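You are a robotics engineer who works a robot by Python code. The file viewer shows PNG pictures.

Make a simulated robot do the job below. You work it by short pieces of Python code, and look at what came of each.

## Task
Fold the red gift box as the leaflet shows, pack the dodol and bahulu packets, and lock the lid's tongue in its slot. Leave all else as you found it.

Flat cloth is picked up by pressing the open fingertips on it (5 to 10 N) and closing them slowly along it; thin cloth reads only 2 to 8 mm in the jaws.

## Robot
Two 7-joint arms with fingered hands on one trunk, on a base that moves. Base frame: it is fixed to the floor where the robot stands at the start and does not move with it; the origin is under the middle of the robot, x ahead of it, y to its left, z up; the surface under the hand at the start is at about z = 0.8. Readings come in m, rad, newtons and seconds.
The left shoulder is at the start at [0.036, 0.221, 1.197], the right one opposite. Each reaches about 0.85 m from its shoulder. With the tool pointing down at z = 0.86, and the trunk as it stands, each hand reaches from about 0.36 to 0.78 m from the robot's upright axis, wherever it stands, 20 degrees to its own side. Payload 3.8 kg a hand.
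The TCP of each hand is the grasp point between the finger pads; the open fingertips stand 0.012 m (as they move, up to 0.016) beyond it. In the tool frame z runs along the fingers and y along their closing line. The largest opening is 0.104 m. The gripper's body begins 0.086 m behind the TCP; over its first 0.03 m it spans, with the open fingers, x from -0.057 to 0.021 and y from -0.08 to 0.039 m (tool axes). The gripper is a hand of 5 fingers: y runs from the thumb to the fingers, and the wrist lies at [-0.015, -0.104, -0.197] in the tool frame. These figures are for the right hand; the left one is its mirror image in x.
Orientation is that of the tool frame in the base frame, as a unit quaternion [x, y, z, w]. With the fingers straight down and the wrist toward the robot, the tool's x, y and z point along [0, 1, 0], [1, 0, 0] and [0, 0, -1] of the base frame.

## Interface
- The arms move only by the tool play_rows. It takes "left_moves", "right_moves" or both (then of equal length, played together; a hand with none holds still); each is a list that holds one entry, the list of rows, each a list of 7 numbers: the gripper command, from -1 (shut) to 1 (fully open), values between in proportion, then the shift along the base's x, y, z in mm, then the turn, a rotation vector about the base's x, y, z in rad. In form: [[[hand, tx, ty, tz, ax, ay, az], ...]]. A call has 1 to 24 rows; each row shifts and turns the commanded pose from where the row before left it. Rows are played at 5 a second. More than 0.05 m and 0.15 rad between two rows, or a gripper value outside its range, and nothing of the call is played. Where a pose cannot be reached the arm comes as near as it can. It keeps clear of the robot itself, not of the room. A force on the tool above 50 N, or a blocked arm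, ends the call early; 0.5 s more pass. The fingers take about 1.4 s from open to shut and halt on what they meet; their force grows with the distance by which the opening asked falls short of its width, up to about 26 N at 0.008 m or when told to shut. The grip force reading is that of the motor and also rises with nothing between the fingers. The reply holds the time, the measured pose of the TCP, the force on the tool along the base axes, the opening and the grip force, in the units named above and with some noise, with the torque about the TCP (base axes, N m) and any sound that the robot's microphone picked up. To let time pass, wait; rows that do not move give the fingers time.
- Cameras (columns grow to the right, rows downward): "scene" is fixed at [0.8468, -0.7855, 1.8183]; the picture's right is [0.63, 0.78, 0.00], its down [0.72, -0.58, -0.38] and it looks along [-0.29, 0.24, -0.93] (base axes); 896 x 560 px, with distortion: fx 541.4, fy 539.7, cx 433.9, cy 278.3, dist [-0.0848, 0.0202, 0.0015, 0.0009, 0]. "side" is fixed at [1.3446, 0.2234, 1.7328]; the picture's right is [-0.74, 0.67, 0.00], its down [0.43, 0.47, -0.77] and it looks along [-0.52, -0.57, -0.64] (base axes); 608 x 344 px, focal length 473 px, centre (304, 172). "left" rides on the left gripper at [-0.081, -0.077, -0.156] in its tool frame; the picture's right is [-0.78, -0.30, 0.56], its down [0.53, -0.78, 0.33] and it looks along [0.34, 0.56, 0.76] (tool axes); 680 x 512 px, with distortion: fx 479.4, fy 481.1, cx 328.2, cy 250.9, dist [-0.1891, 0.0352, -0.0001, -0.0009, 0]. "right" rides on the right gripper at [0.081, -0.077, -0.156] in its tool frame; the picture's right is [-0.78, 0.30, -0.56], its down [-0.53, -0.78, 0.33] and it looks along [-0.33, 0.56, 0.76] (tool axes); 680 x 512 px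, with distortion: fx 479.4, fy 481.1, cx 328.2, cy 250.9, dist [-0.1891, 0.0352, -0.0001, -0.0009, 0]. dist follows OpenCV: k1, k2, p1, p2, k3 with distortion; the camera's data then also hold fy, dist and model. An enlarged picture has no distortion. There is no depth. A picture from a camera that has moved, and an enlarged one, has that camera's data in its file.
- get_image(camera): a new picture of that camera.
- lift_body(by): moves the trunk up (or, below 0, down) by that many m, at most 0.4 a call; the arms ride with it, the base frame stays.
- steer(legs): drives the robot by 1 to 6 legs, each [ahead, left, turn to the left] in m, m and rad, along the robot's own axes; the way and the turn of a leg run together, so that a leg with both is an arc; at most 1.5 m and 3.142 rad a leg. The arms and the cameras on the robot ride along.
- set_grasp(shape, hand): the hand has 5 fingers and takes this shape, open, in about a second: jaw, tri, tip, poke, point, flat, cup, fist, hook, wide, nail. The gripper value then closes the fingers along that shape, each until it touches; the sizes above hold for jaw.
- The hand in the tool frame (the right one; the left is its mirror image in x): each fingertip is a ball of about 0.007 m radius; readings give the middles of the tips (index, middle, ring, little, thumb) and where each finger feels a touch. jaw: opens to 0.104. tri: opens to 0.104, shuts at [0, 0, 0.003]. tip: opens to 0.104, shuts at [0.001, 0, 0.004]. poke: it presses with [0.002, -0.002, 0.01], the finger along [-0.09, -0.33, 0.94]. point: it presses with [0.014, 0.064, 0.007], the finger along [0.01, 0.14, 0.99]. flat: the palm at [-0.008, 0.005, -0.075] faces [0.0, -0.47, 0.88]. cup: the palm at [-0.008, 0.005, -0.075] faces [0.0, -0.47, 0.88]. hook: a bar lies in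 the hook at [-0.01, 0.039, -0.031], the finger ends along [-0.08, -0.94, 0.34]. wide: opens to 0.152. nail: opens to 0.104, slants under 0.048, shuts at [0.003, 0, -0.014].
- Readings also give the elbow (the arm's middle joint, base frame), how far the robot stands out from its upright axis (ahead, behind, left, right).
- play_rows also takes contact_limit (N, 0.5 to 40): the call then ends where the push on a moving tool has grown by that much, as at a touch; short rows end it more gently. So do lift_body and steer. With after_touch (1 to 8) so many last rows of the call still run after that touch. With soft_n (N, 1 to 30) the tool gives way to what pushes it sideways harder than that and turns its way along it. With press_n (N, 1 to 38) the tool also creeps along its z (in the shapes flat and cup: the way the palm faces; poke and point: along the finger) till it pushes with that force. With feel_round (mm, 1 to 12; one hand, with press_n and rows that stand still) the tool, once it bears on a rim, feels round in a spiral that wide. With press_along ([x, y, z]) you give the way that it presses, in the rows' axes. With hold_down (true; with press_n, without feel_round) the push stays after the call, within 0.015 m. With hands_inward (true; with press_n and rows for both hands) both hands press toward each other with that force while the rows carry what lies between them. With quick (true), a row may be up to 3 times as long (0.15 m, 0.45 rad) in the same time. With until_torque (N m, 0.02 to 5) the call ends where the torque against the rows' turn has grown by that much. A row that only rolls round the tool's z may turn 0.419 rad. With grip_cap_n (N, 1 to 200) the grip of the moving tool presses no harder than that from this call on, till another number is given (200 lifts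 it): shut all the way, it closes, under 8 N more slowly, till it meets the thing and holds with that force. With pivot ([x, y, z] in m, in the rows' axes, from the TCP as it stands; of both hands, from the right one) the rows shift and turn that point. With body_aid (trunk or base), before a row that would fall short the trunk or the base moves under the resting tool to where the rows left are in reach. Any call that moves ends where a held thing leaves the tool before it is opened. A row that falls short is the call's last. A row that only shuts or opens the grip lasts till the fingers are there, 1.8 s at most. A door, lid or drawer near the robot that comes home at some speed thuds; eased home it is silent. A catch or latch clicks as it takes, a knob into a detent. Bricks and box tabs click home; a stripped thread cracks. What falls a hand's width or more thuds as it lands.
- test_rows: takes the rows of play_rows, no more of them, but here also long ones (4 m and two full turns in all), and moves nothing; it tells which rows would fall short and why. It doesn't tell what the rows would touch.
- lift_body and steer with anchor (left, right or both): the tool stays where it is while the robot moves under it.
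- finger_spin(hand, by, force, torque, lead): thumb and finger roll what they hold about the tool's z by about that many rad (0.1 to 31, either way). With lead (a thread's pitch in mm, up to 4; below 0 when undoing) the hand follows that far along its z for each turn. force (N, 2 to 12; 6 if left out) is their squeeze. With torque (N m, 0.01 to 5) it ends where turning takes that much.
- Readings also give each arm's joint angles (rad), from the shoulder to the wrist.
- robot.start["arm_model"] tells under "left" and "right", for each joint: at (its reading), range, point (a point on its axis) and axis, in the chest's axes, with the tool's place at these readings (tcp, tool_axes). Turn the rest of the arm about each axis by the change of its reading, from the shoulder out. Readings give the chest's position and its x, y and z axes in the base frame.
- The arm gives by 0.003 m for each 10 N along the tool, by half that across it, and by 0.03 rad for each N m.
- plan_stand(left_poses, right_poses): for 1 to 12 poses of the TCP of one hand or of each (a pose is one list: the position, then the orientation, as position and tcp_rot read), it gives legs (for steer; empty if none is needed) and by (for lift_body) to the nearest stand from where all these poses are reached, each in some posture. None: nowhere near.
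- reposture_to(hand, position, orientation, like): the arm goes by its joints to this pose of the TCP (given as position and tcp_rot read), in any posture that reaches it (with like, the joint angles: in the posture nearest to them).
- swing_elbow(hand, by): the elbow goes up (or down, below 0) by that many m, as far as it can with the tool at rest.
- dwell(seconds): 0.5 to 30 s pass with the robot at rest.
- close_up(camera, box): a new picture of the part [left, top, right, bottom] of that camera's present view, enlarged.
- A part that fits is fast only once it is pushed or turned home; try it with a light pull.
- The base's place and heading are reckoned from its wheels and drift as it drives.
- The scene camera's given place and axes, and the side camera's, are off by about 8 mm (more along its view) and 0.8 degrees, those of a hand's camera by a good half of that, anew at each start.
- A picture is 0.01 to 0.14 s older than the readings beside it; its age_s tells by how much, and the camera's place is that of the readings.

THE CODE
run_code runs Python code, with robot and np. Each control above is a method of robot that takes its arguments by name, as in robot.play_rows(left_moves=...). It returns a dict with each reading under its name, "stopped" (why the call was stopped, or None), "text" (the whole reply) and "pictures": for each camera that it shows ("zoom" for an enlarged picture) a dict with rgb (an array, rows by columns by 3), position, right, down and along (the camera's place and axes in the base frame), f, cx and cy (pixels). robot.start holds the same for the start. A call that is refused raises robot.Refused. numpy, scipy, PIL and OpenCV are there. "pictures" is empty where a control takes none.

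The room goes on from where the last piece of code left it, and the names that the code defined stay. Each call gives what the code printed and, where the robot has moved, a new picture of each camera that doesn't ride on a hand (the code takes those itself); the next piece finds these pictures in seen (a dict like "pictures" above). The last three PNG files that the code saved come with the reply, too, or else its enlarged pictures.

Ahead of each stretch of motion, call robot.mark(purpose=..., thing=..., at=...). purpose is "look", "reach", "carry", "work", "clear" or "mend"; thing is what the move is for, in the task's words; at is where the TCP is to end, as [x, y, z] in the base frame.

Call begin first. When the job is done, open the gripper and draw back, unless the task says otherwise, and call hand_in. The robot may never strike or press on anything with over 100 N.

Request:
begin()

```text
The code runs in /workdir/runs/start0.
time: 0.0
left_position: [0.4971, -0.0035, 1.0072]
left_tcp_rot: [0.707, 0.707, 0.0, 0.0]
left_contact_force: [-0.1, -0.1, 0.9]
left_wrist_torque: [0.02, 0.01, -0.01]
left_finger_gap: 0.1036
left_grasp_force: 0.0
left_shape: jaw
left_fingertips: [[-0.0055, 0.0579, 0.0028], [0.0115, 0.0587, 0.0045], [0.0277, 0.0598, -0.0001], [0.0432, 0.057, -0.0187], [-0.0002, -0.0592, 0.0018]]
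left_joint angles: [0.813, 0.051, -0.682, 1.885, 0.094, -1.911, 0.71]
left_elbow: [0.247, 0.2165, 0.9929]
right_position: [0.3947, -0.4468, 0.9698]
right_tcp_rot: [0.707, 0.707, 0.0, 0.0]
right_contact_force: [0.2, -0.1, -0.4]
right_wrist_torque: [0.0, 0.0, 0.0]
right_finger_gap: 0.1037
right_grasp_force: 0.0
right_shape: jaw
right_fingertips: [[0.0067, 0.0577, 0.0027], [-0.0115, 0.0589, 0.004], [-0.0287, 0.0596, -0.0003], [-0.0431, 0.0577, -0.0193], [0.0002, -0.0589, 0.0022]]
right_joint angles: [-0.063, 2.555, -0.651, 2.138, 1.145, 0.14, 1.161]
right_elbow: [0.0997, -0.3981, 1.4235]
trunk travel left (down, up): [-0.272, 0.184]
robot x, y, heading: [-0.0006, 0.0016, -0.002]
stands out: [0.573, 0.316, 0.295, 0.51]
chest position: [-0.0036, 0.0002, 1.2014]
chest axes: [[0.9959, 0.0, -0.0904], [0.0, 1.0, 0.0001], [0.0904, -0.0001, 0.9959]]
at 0 s; pictures: scene, side
```

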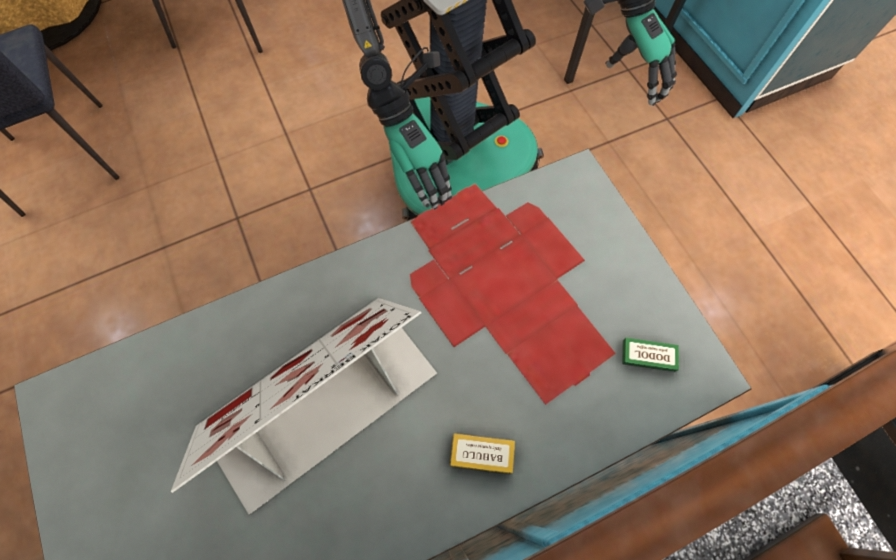

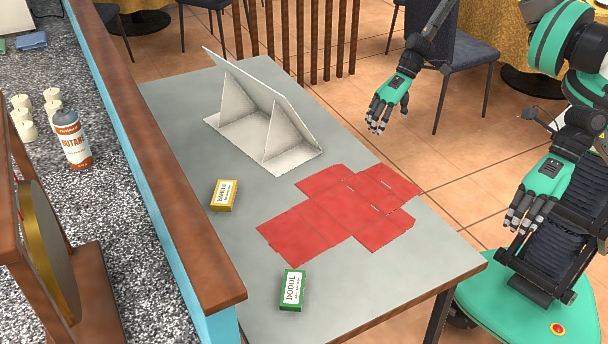

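```python
from PIL import Image
print(robot.start.keys())
for k,v in robot.start.items():
    if k not in('pictures','text'): print(k,v)
def save(p,name):
    Image.fromarray(np.asarray(p['rgb']).astype(np.uint8)).save(name)
r=robot.get_image(camera='right'); print(r['pictures'].keys(), r['text'])
pr=r['pictures']['right']; save(pr,'right.png')
print({k:v for k,v in pr.items() if k!='rgb'})
r=robot.get_image(camera='left'); pl=r['pictures']['left']; save(pl,'left.png')
r=robot.close_up(camera='scene',box=[160,280,440,510]); save(r['pictures']['zoom'],'z.png')
```

```text
dict_keys(['stopped', 'text', 'time', 'left_position', 'left_tcp_rot', 'left_contact_force', 'left_wrist_torque', 'left_finger_gap', 'left_grasp_force', 'left_shape', 'left_fingertips', 'left_joint angles', 'left_elbow', 'right_position', 'right_tcp_rot', 'right_contact_force', 'right_wrist_torque', 'right_finger_gap', 'right_grasp_force', 'right_shape', 'right_fingertips', 'right_joint angles', 'right_elbow', 'trunk travel left (down, up)', 'robot x, y, heading', 'stands out', 'chest position', 'chest axes', 'pictures', 'arm_model'])
stopped None
time 0.0
left_position [0.4971, -0.0035, 1.0072]
left_tcp_rot [0.707, 0.707, 0.0, 0.0]
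left_contact_force [-0.1, -0.1, 0.9]
left_wrist_torque [0.02, 0.01, -0.01]
left_finger_gap 0.1036
left_grasp_force 0.0
left_shape jaw
left_fingertips [[-0.0055, 0.0579, 0.0028], [0.0115, 0.0587, 0.0045], [0.0277, 0.0598, -0.0001], [0.0432, 0.057, -0.0187], [-0.0002, -0.0592, 0.0018]]
left_joint angles [0.813, 0.051, -0.682, 1.885, 0.094, -1.911, 0.71]
left_elbow [0.247, 0.2165, 0.9929]
right_position [0.3947, -0.4468, 0.9698]
right_tcp_rot [0.707, 0.707, 0.0, 0.0]
right_contact_force [0.2, -0.1, -0.4]
right_wrist_torque [0.0, 0.0, 0.0]
right_finger_gap 0.1037
right_grasp_force 0.0
right_shape jaw
right_fingertips [[0.0067, 0.0577, 0.0027], [-0.0115, 0.0589, 0.004], [-0.0287, 0.0596, -0.0003], [-0.0431, 0.0577, -0.0193], [0.0002, -0.0589, 0.0022]]
right_joint angles [-0.063, 2.555, -0.651, 2.138, 1.145, 0.14, 1.161]
right_elbow [0.0997, -0.3981, 1.4235]
trunk travel left (down, up) [-0.272, 0.184]
robot x, y, heading [-0.0006, 0.0016, -0.002]
stands out [0.573, 0.316, 0.295, 0.51]
chest position [-0.0036, 0.0002, 1.2014]
chest axes [[0.9959, 0.0, -0.0904], [0.0, 1.0, 0.0001], [0.0904, -0.0001, 0.9959]]
arm_model {'left': {'at': [0.81385, 0.05149, -0.68225, 1.88408, 0.09338, -1.91148, 0.71052], 'range': [[-1.15192, 2.96706], [-0.40143, 2.56563], [-2.56563, 2.56563], [0.03491, 2.51327], [-2.86234, 2.86234], [-2.00713, 2.00713], [-3.00197, 3.00197]], 'point': [[0.0397, 0.1522, 0.0002], [0.0397, 0.2212, 0.0002], [0.1034, 0.2257, -0.0599], [0.2682, 0.2176, -0.184], [0.3258, 0.1488, -0.122], [0.394, 0.0116, 0.0401], [0.4309, 0.0117, -0.0006]], 'axis': [[0.0, -1.0, 0.0001], [0.6866, 0.0001, 0.7271], [-0.7261, -0.0513, 0.6857], [-0.4039, -0.7752, -0.4858], [-0.3056, 0.6148, -0.7271], [-0.4826, -0.7583, -0.4384], [-0.6716, -0.001, 0.7409]], 'slides': [False, False, False, False, False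, False, False], 'tcp': [0.5158, -0.0032, -0.1469], 'tool_axes': [[-0.0009, 1.0, 0.0005], [0.9959, 0.0008, 0.0905], [0.0905, 0.0006, -0.9959]]}, 'right': {'at': [-0.06248, 2.55429, -0.65101, 2.1382, 1.14441, 0.13945, 1.16117], 'range': [[-1.15192, 2.96706], [-0.40143, 2.56563], [-2.56563, 2.56563], [0.03491, 2.51327], [-2.86234, 2.86234], [-2.00713, 2.00713], [-3.00197, 3.00197]], 'point': [[0.0397, -0.152, 0.0003], [0.0397, -0.221, 0.0003], [0.0443, -0.2695, 0.0731], [0.0778, -0.3977, 0.2315], [0.1568, -0.4329, 0.1652], [0.296, -0.4614, -0.0067], [0.3329, -0.4614, -0.0475]], 'axis': [[0.0, -1.0, 0.0001], [-0.9981, 0.0, 0.0623], [0.0519, -0.554, 0.8309], [0.6323, 0.6622, 0.4021], [0.624, -0.1276, -0.771], [0.6796, -0.3984, 0.616], [0.6715, -0.0001, -0.741]], 'slides': [False, False, False, False, False, False, False], 'tcp': [0.4178, -0.4464, -0.1937], 'tool_axes': [[0.0001, 1.0, 0.0], [0.9959, -0.0001, 0.0904], [0.0904, 0.0, -0.9959]]}}
dict_keys(['right']) taken
{'position': array([ 0.3185, -0.3662,  1.1255]), 'right': array([ 0.2948, -0.7775,  0.5554]), 'down': array([-0.7775, -0.5331, -0.3336]), 'along': array([ 0.5555, -0.3335, -0.7617]), 'f': 479.4, 'cx': 328.2, 'cy': 250.9, 'fy': 481.1, 'dist': array([-1.891e-01,  3.520e-02, -1.000e-04, -9.000e-04,  0.000e+00]), 'model': 'radial', 'age_s': 0.039}
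at 0 s; pictures: right.png, left.png, z.png
```

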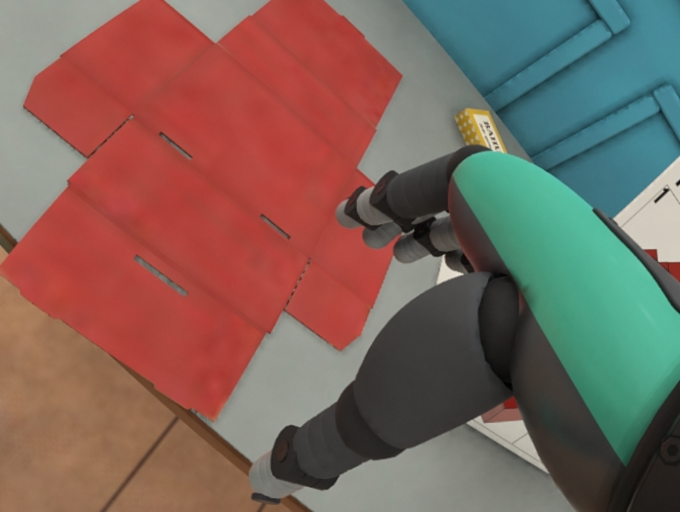

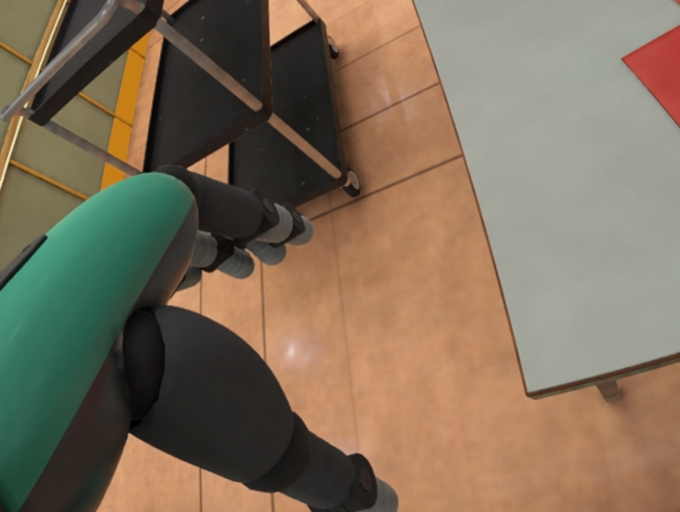

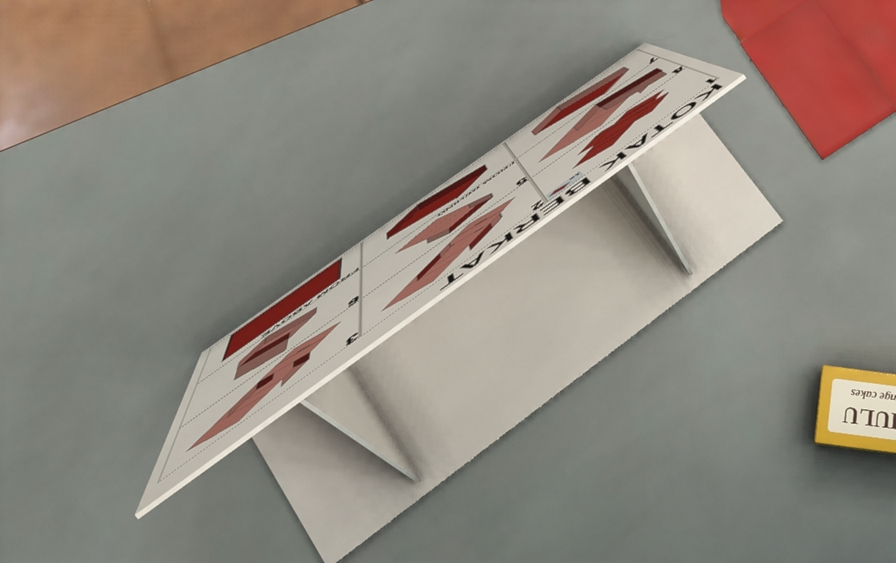

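```python
import cv2
from scipy.spatial.transform import Rotation as R
def camK(p):
    K=np.array([[p['f'],0,p['cx']],[0,p.get('fy',p['f']),p['cy']],[0,0,1.]])
    d=np.array(p.get('dist',np.zeros(5)),float)
    return K,d
def camR(p): return np.stack([p['right'],p['down'],p['along']],1)
def ray(p,u,v):
    K,d=camK(p)
    n=cv2.undistortPointsIter(np.array([[[u,v]]],float),K,d,None,None,(3,50,1e-10))[0,0]
    r=camR(p)@np.array([n[0],n[1],1.]); return r/np.linalg.norm(r)
def hit(p,u,v,z):
    r=ray(p,u,v); o=np.array(p['position']); return o+r*(z-o[2])/r[2]
def proj(p,X):
    X=np.atleast_2d(np.array(X,float)); K,d=camK(p)
    c=(X-np.array(p['position']))@camR(p)
    x=c[:,0]/c[:,2]; y=c[:,1]/c[:,2]; r2=x*x+y*y
    k=1+d[0]*r2+d[1]*r2**2+d[4]*r2**3
    xd=x*k+2*d[2]*x*y+d[3]*(r2+2*x*x); yd=y*k+d[2]*(r2+2*y*y)+2*d[3]*x*y
    return np.stack([K[0,0]*xd+K[0,2],K[1,1]*yd+K[1,2]],1)
def tri(obs):
    A=np.zeros((3,3));b=np.zeros(3)
    for p,u,v in obs:
        r=ray(p,u,v);M=np.eye(3)-np.outer(r,r);A+=M;b+=M@np.array(p['position'])
    X=np.linalg.solve(A,b)
    return X,[np.linalg.norm(np.cross(X-np.array(p['position']),ray(p,u,v))) for p,u,v in obs]
def zoom(cam,box,name=None):
    z=robot.close_up(camera=cam,box=[int(b) for b in box])['pictures']['zoom']
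    if name: save(z,name)
    return z
def warp(p,O,ex,ey,w,h,res):
    us,vs=np.meshgrid(np.arange(int(w/res))*res,np.arange(int(h/res))*res)
    X=np.array(O)+us[...,None]*np.array(ex)+vs[...,None]*np.array(ey)
    uv=proj(p,X.reshape(-1,3)).reshape(*us.shape,2).astype(np.float32)
    return cv2.remap(np.asarray(p['rgb']).astype(np.uint8),uv[...,0],uv[...,1],cv2.INTER_CUBIC)
S0=robot.start['pictures']['scene']; D0=robot.start['pictures']['side']
zs=zoom('scene',[395,170,635,410],'a.png')
zd=zoom('side',[240,150,440,280],'b.png')
print({k:v for k,v in zs.items() if k!='rgb'},zs['rgb'].shape)
print({k:v for k,v in zd.items() if k!='rgb'},zd['rgb'].shape)
# leaflet: mosaic of enlarged pictures, rectified
zl=zoom('scene',[160,280,440,510])
src=np.float32([[745,77],[137,517],[202,352],[643,43]])
dst=np.float32([[20,20],[1180,20],[1180,820],[20,820]])
H=cv2.getPerspectiveTransform(src,dst)
Hi=np.linalg.inv(H)
us,vs=np.meshgrid(np.arange(1200),np.arange(840))
q=np.stack([us,vs,np.ones_like(us)],-1)@Hi.T; q=q[...,:2]/q[...,2:]
d=np.stack([(q[...,0]-zl['cx'])/zl['f'],(q[...,1]-zl['cy'])/zl['f'],np.ones(us.shape)],-1)@camR(zl).T+np.array(zl['position'])
out=np.zeros((840,1200,3));wt=np.zeros((840,1200,1))
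for box in ([310,290,440,372],[240,330,370,412],[165,380,295,462],[165,420,295,502],[220,355,350,437]):
    z=zoom('scene',box)
    uv=proj(z,d.reshape(-1,3)).reshape(840,1200,2).astype(np.float32)
    h,w=z['rgb'].shape[:2]
    m=((uv[...,0]>1)&(uv[...,0]<w-2)&(uv[...,1]>1)&(uv[...,1]<h-2))[...,None]
    out+=m*cv2.remap(z['rgb'],uv[...,0],uv[...,1],cv2.INTER_CUBIC);wt+=m
Image.fromarray((out/np.maximum(wt,1)).astype(np.uint8)).save('leaf.png')
```

```text
{'position': array([ 0.8468, -0.7855,  1.8183]), 'right': array([0.6294, 0.7771, 0.    ]), 'down': array([ 0.7191, -0.5824, -0.3791]), 'along': array([-0.2946,  0.2386, -0.9254]), 'f': 1247.7, 'cx': 257.9, 'cy': 254.3, 'age_s': 0.046} (563, 896, 3)
{'position': array([1.3446, 0.2234, 1.7328]), 'right': array([-0.7407,  0.6719,  0.    ]), 'down': array([ 0.4285,  0.4724, -0.7702]), 'along': array([-0.5175, -0.5705, -0.6378]), 'f': 1250.5, 'cx': 208.7, 'cy': 58.2, 'age_s': 0.016} (344, 608, 3)
at 0 s; pictures: a.png, b.png, leaf.png
```

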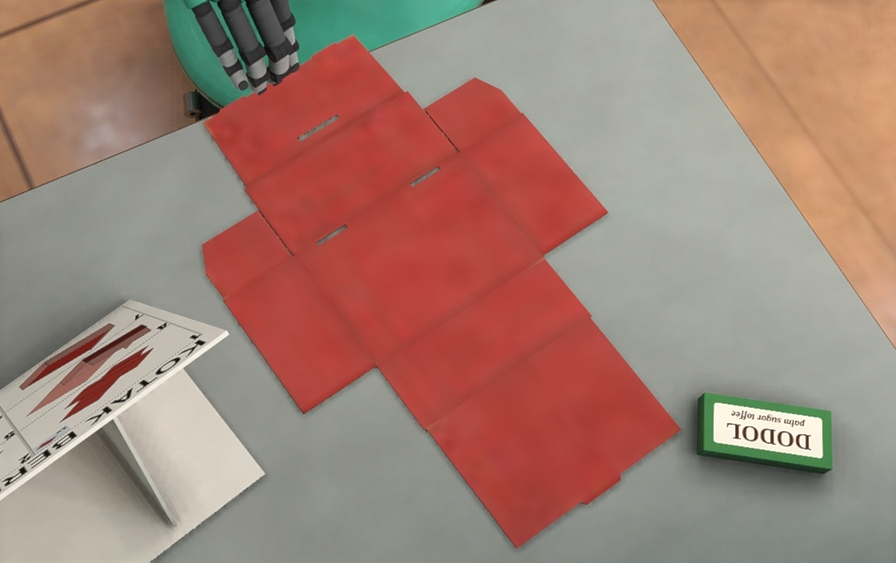

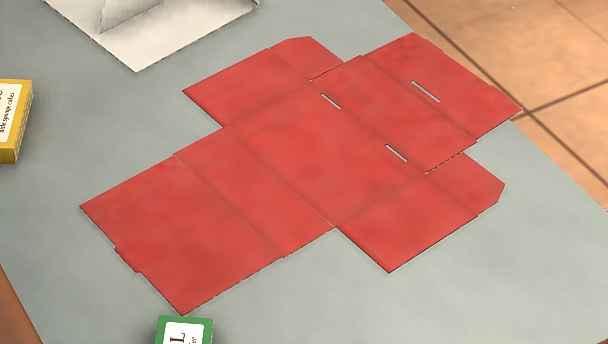

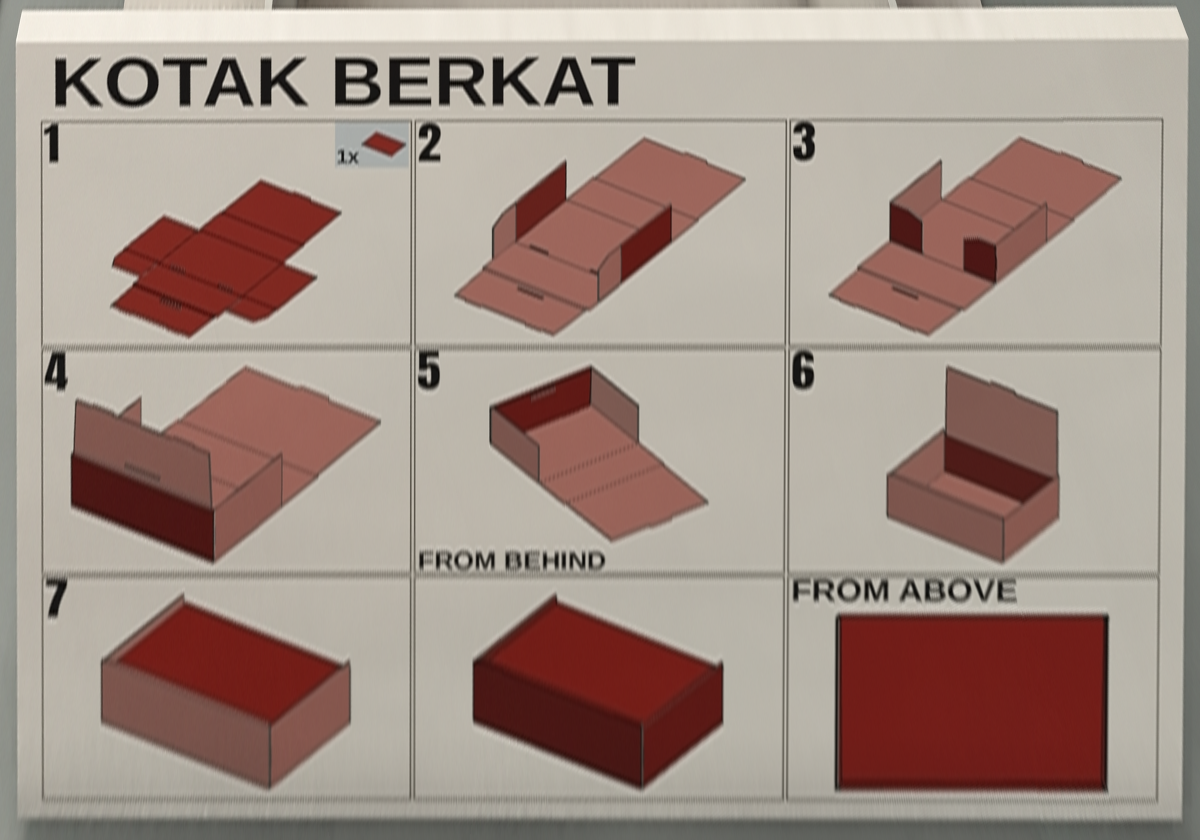

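```python
im=Image.open('leaf.png')
im.crop((40,345,790,575)).resize((1500,460),Image.LANCZOS).save('l2.png')
pts_s={'lidR':(517,548),'lidL':(680,429),'sideR_back':(304,413),'sideL_back':(607,212),'floorRB':(378,366),'floorLB':(544,258),'innerL':(355,36),'earR':(203,246)}
pts_d={'lidR':(80,207),'lidL':(183,315),'sideR_back':(182,91),'sideL_back':(389,272),'floorRB':(224,127),'floorLB':(334,226),'innerL':(522,109),'earR':(309,37)}
for k in pts_s:
    X,e=tri([(zs,*pts_s[k]),(zd,*pts_d[k])]); print(k,X.round(4),np.round(e,4), hit(zs,*pts_s[k],0.8).round(4), hit(zd,*pts_d[k],0.8).round(4))
# top views: picture up = +x, picture right = -y
a=warp(zs,[0.85,0.0,0.8],[0,-1,0],[-1,0,0],0.55,0.55,0.0007)
b=warp(zd,[0.85,0.0,0.8],[0,-1,0],[-1,0,0],0.55,0.55,0.0007)
c=warp(pr,[0.85,0.0,0.8],[0,-1,0],[-1,0,0],0.55,0.55,0.0007)
Image.fromarray(np.hstack([a,b])).save('a.png');Image.fromarray(c).save('b.png')
```

```text
lidR [ 0.8498 -0.5212  0.8031] [0.0027 0.0027] [ 0.8522 -0.5217  0.8   ] [ 0.8455 -0.5227  0.8   ]
lidL [ 0.8635 -0.3476  0.8021] [0.0035 0.0035] [ 0.8666 -0.3485  0.8   ] [ 0.8591 -0.3477  0.8   ]
sideR_back [ 0.6572 -0.5832  0.8064] [0.0029 0.0029] [ 0.6587 -0.5834  0.8   ] [ 0.6493 -0.5881  0.8   ]
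sideL_back [ 0.6835 -0.2528  0.8025] [0.0048 0.0048] [ 0.6874 -0.2546  0.8   ] [ 0.6766 -0.2528  0.8   ]
floorRB [ 0.6641 -0.5078  0.8067] [0.0042 0.0042] [ 0.6667 -0.5082  0.8   ] [ 0.6548 -0.5121  0.8   ]
floorLB [ 0.6806 -0.3286  0.8046] [0.0047 0.0047] [ 0.684  -0.3293  0.8   ] [ 0.6722 -0.3301  0.8   ]
innerL [ 0.4025 -0.3083  0.8053] [0.0066 0.0066] [ 0.4065 -0.3102  0.8   ] [ 0.3887 -0.3105  0.8   ]
earR [ 0.484  -0.5548  0.8067] [0.0045 0.0045] [ 0.4859 -0.5557  0.8   ] [ 0.4724 -0.5599  0.8   ]
at 0 s; pictures: l2.png, a.png, b.png
```

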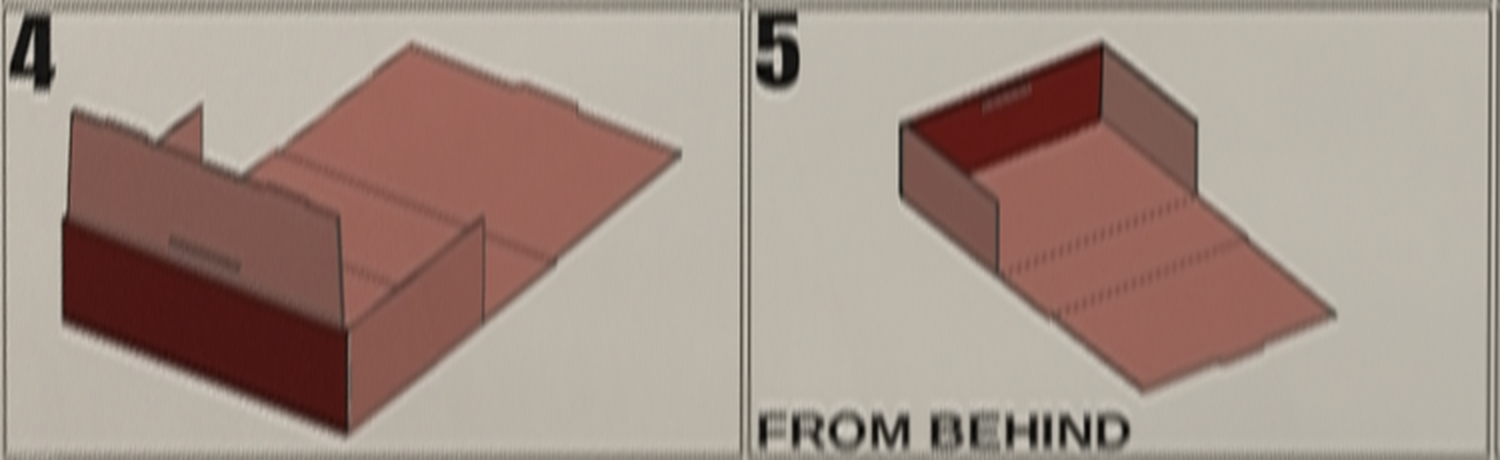

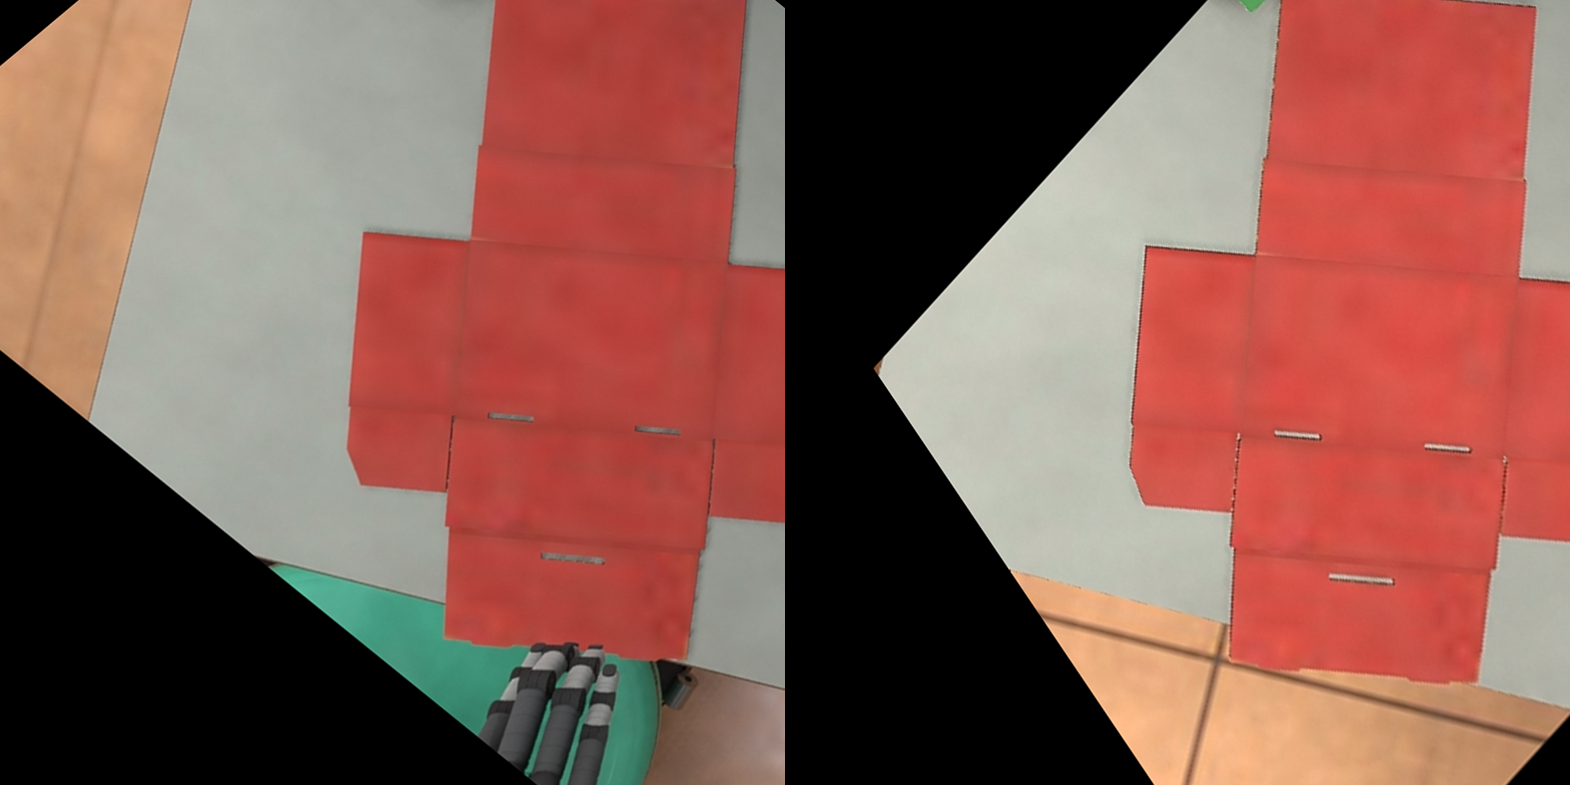

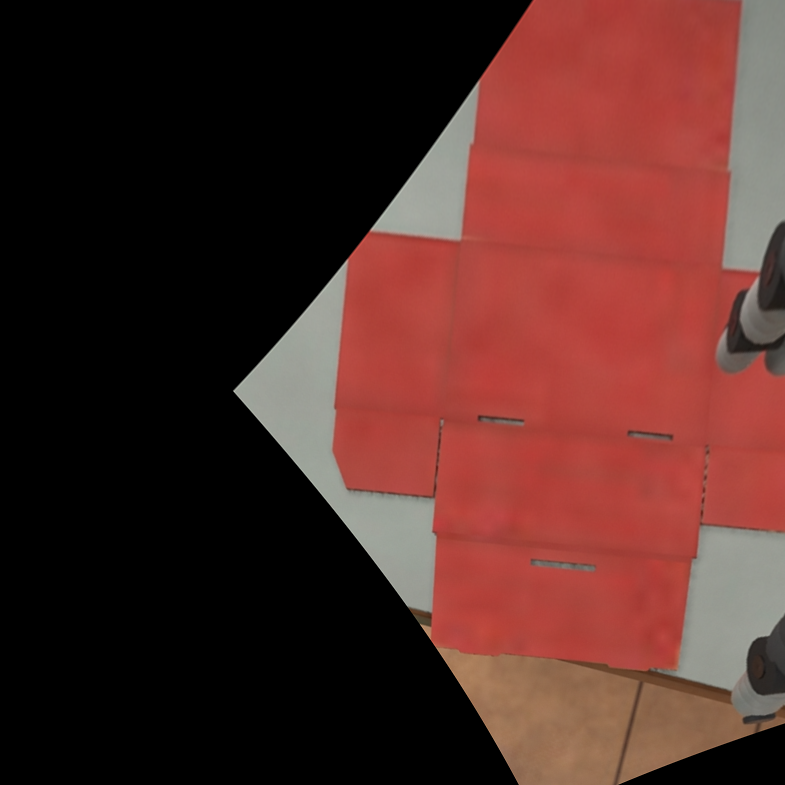

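```python
def mosaic(cam,O,ex,ey,w,h,res,tile):
    p0=robot.get_image(camera=cam)['pictures'][cam]
    us,vs=np.meshgrid(np.arange(int(w/res))*res,np.arange(int(h/res))*res)
    X=(np.array(O)+us[...,None]*np.array(ex)+vs[...,None]*np.array(ey)).reshape(-1,3)
    uv0=proj(p0,X); H0,W0=p0['rgb'].shape[:2]
    u0,v0=np.maximum(uv0.min(0),0); u1,v1=np.minimum(uv0.max(0),[W0,H0])
    tw=tile; th=tile*H0/W0
    out=np.zeros((*us.shape,3));wt=np.zeros((*us.shape,1))
    for a in np.arange(u0-4,u1,tw*0.85):
        for b in np.arange(v0-4,v1,th*0.85):
            a2=min(max(a,0),W0-tw);b2=min(max(b,0),H0-th)
            if not ((uv0[:,0]>a2)&(uv0[:,0]<a2+tw)&(uv0[:,1]>b2)&(uv0[:,1]<b2+th)).any(): continue
            z=zoom(cam,[a2,b2,a2+tw,b2+th])
            uv=proj(z,X).reshape(*us.shape,2).astype(np.float32)
            hh,ww=z['rgb'].shape[:2]
            m=((uv[...,0]>1)&(uv[...,0]<ww-2)&(uv[...,1]>1)&(uv[...,1]<hh-2))[...,None]
            out+=m*cv2.remap(z['rgb'],uv[...,0],uv[...,1],cv2.INTER_AREA);wt+=m
    return (out/np.maximum(wt,1)).astype(np.uint8)
a=mosaic('scene',[1.05,-0.1,0.8],[0,-1,0],[-1,0,0],0.75,0.72,0.0005,180)
Image.fromarray(a).save('a.png')
z1=zoom('side',[340,205,430,260],'b.png')
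z2=zoom('right',[0,0,200,200],'c.png')
```

```text
at 0 s; pictures: a.png, b.png, c.png
```

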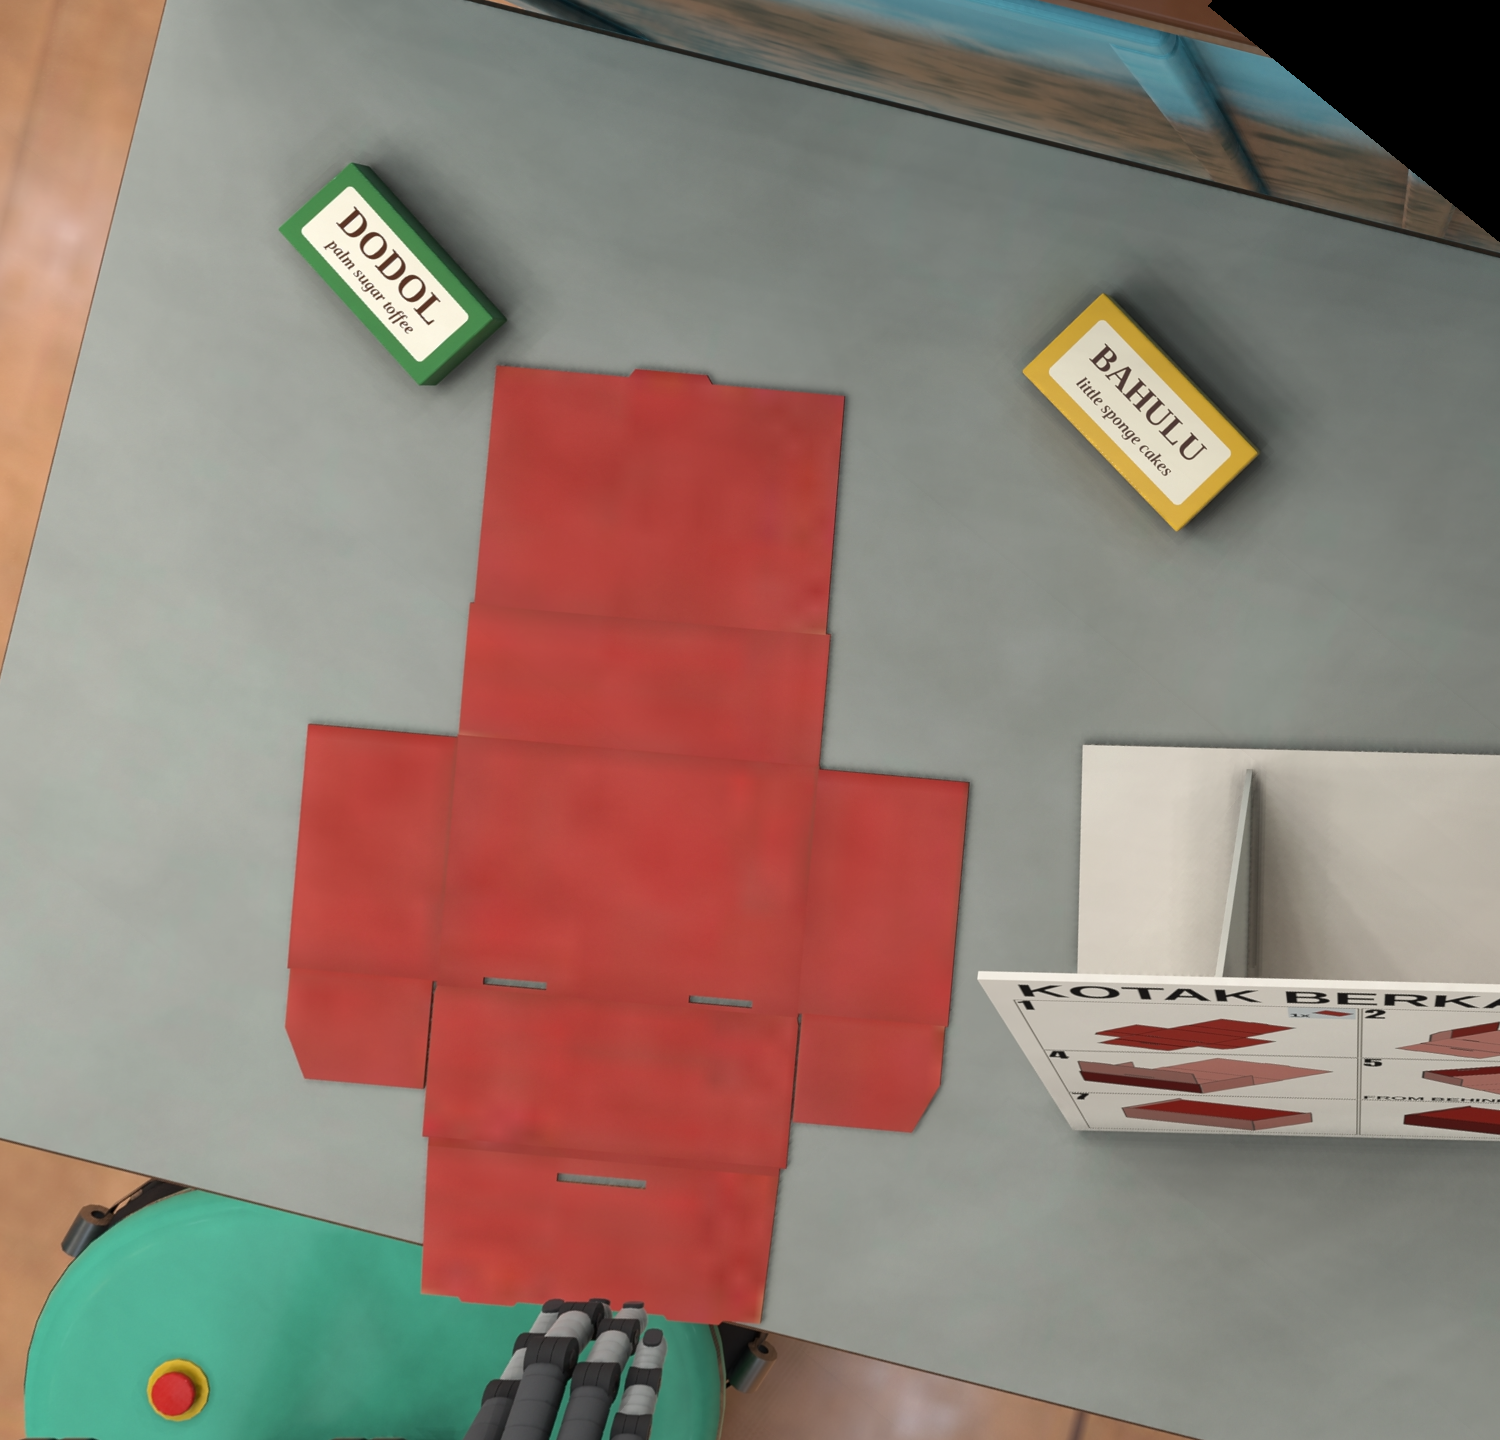

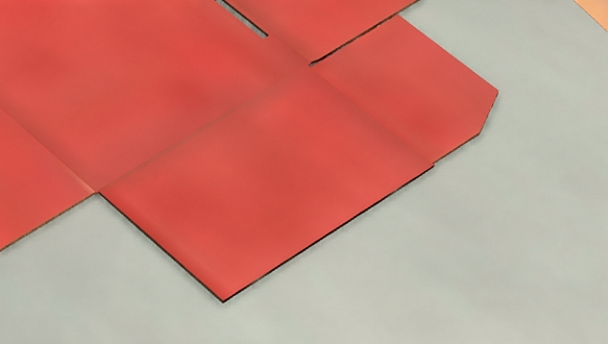

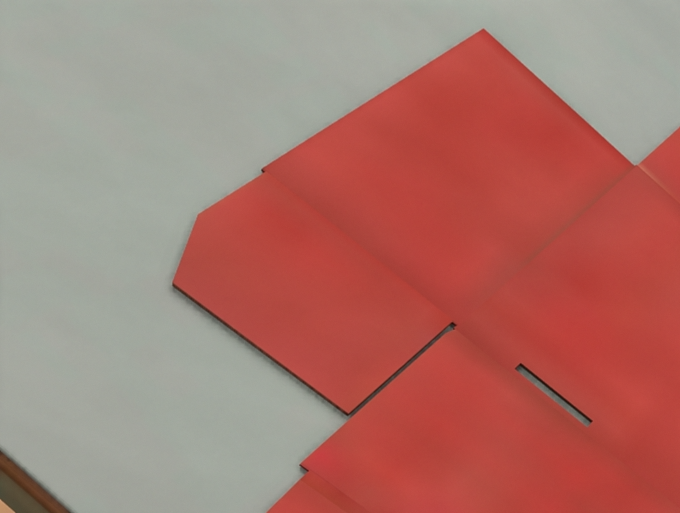

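```python
O=np.array([0.90,-0.22,0.8]);res=0.00025
MS={c:mosaic(c,O,[0,-1,0],[-1,0,0],0.40,0.54,res,t) for c,t in (('scene',150),('side',102),('right',200))}
def redmask(m):
    m=m.astype(float); return (m[...,0]-m[...,1]>45)&(m[...,1]<105)&(np.abs(m[...,1]-m[...,2])<22)
for c in MS: Image.fromarray(MS[c]).save(f'm_{c}.png')
```

```text
at 0 s; pictures: none, as the robot has not moved
```

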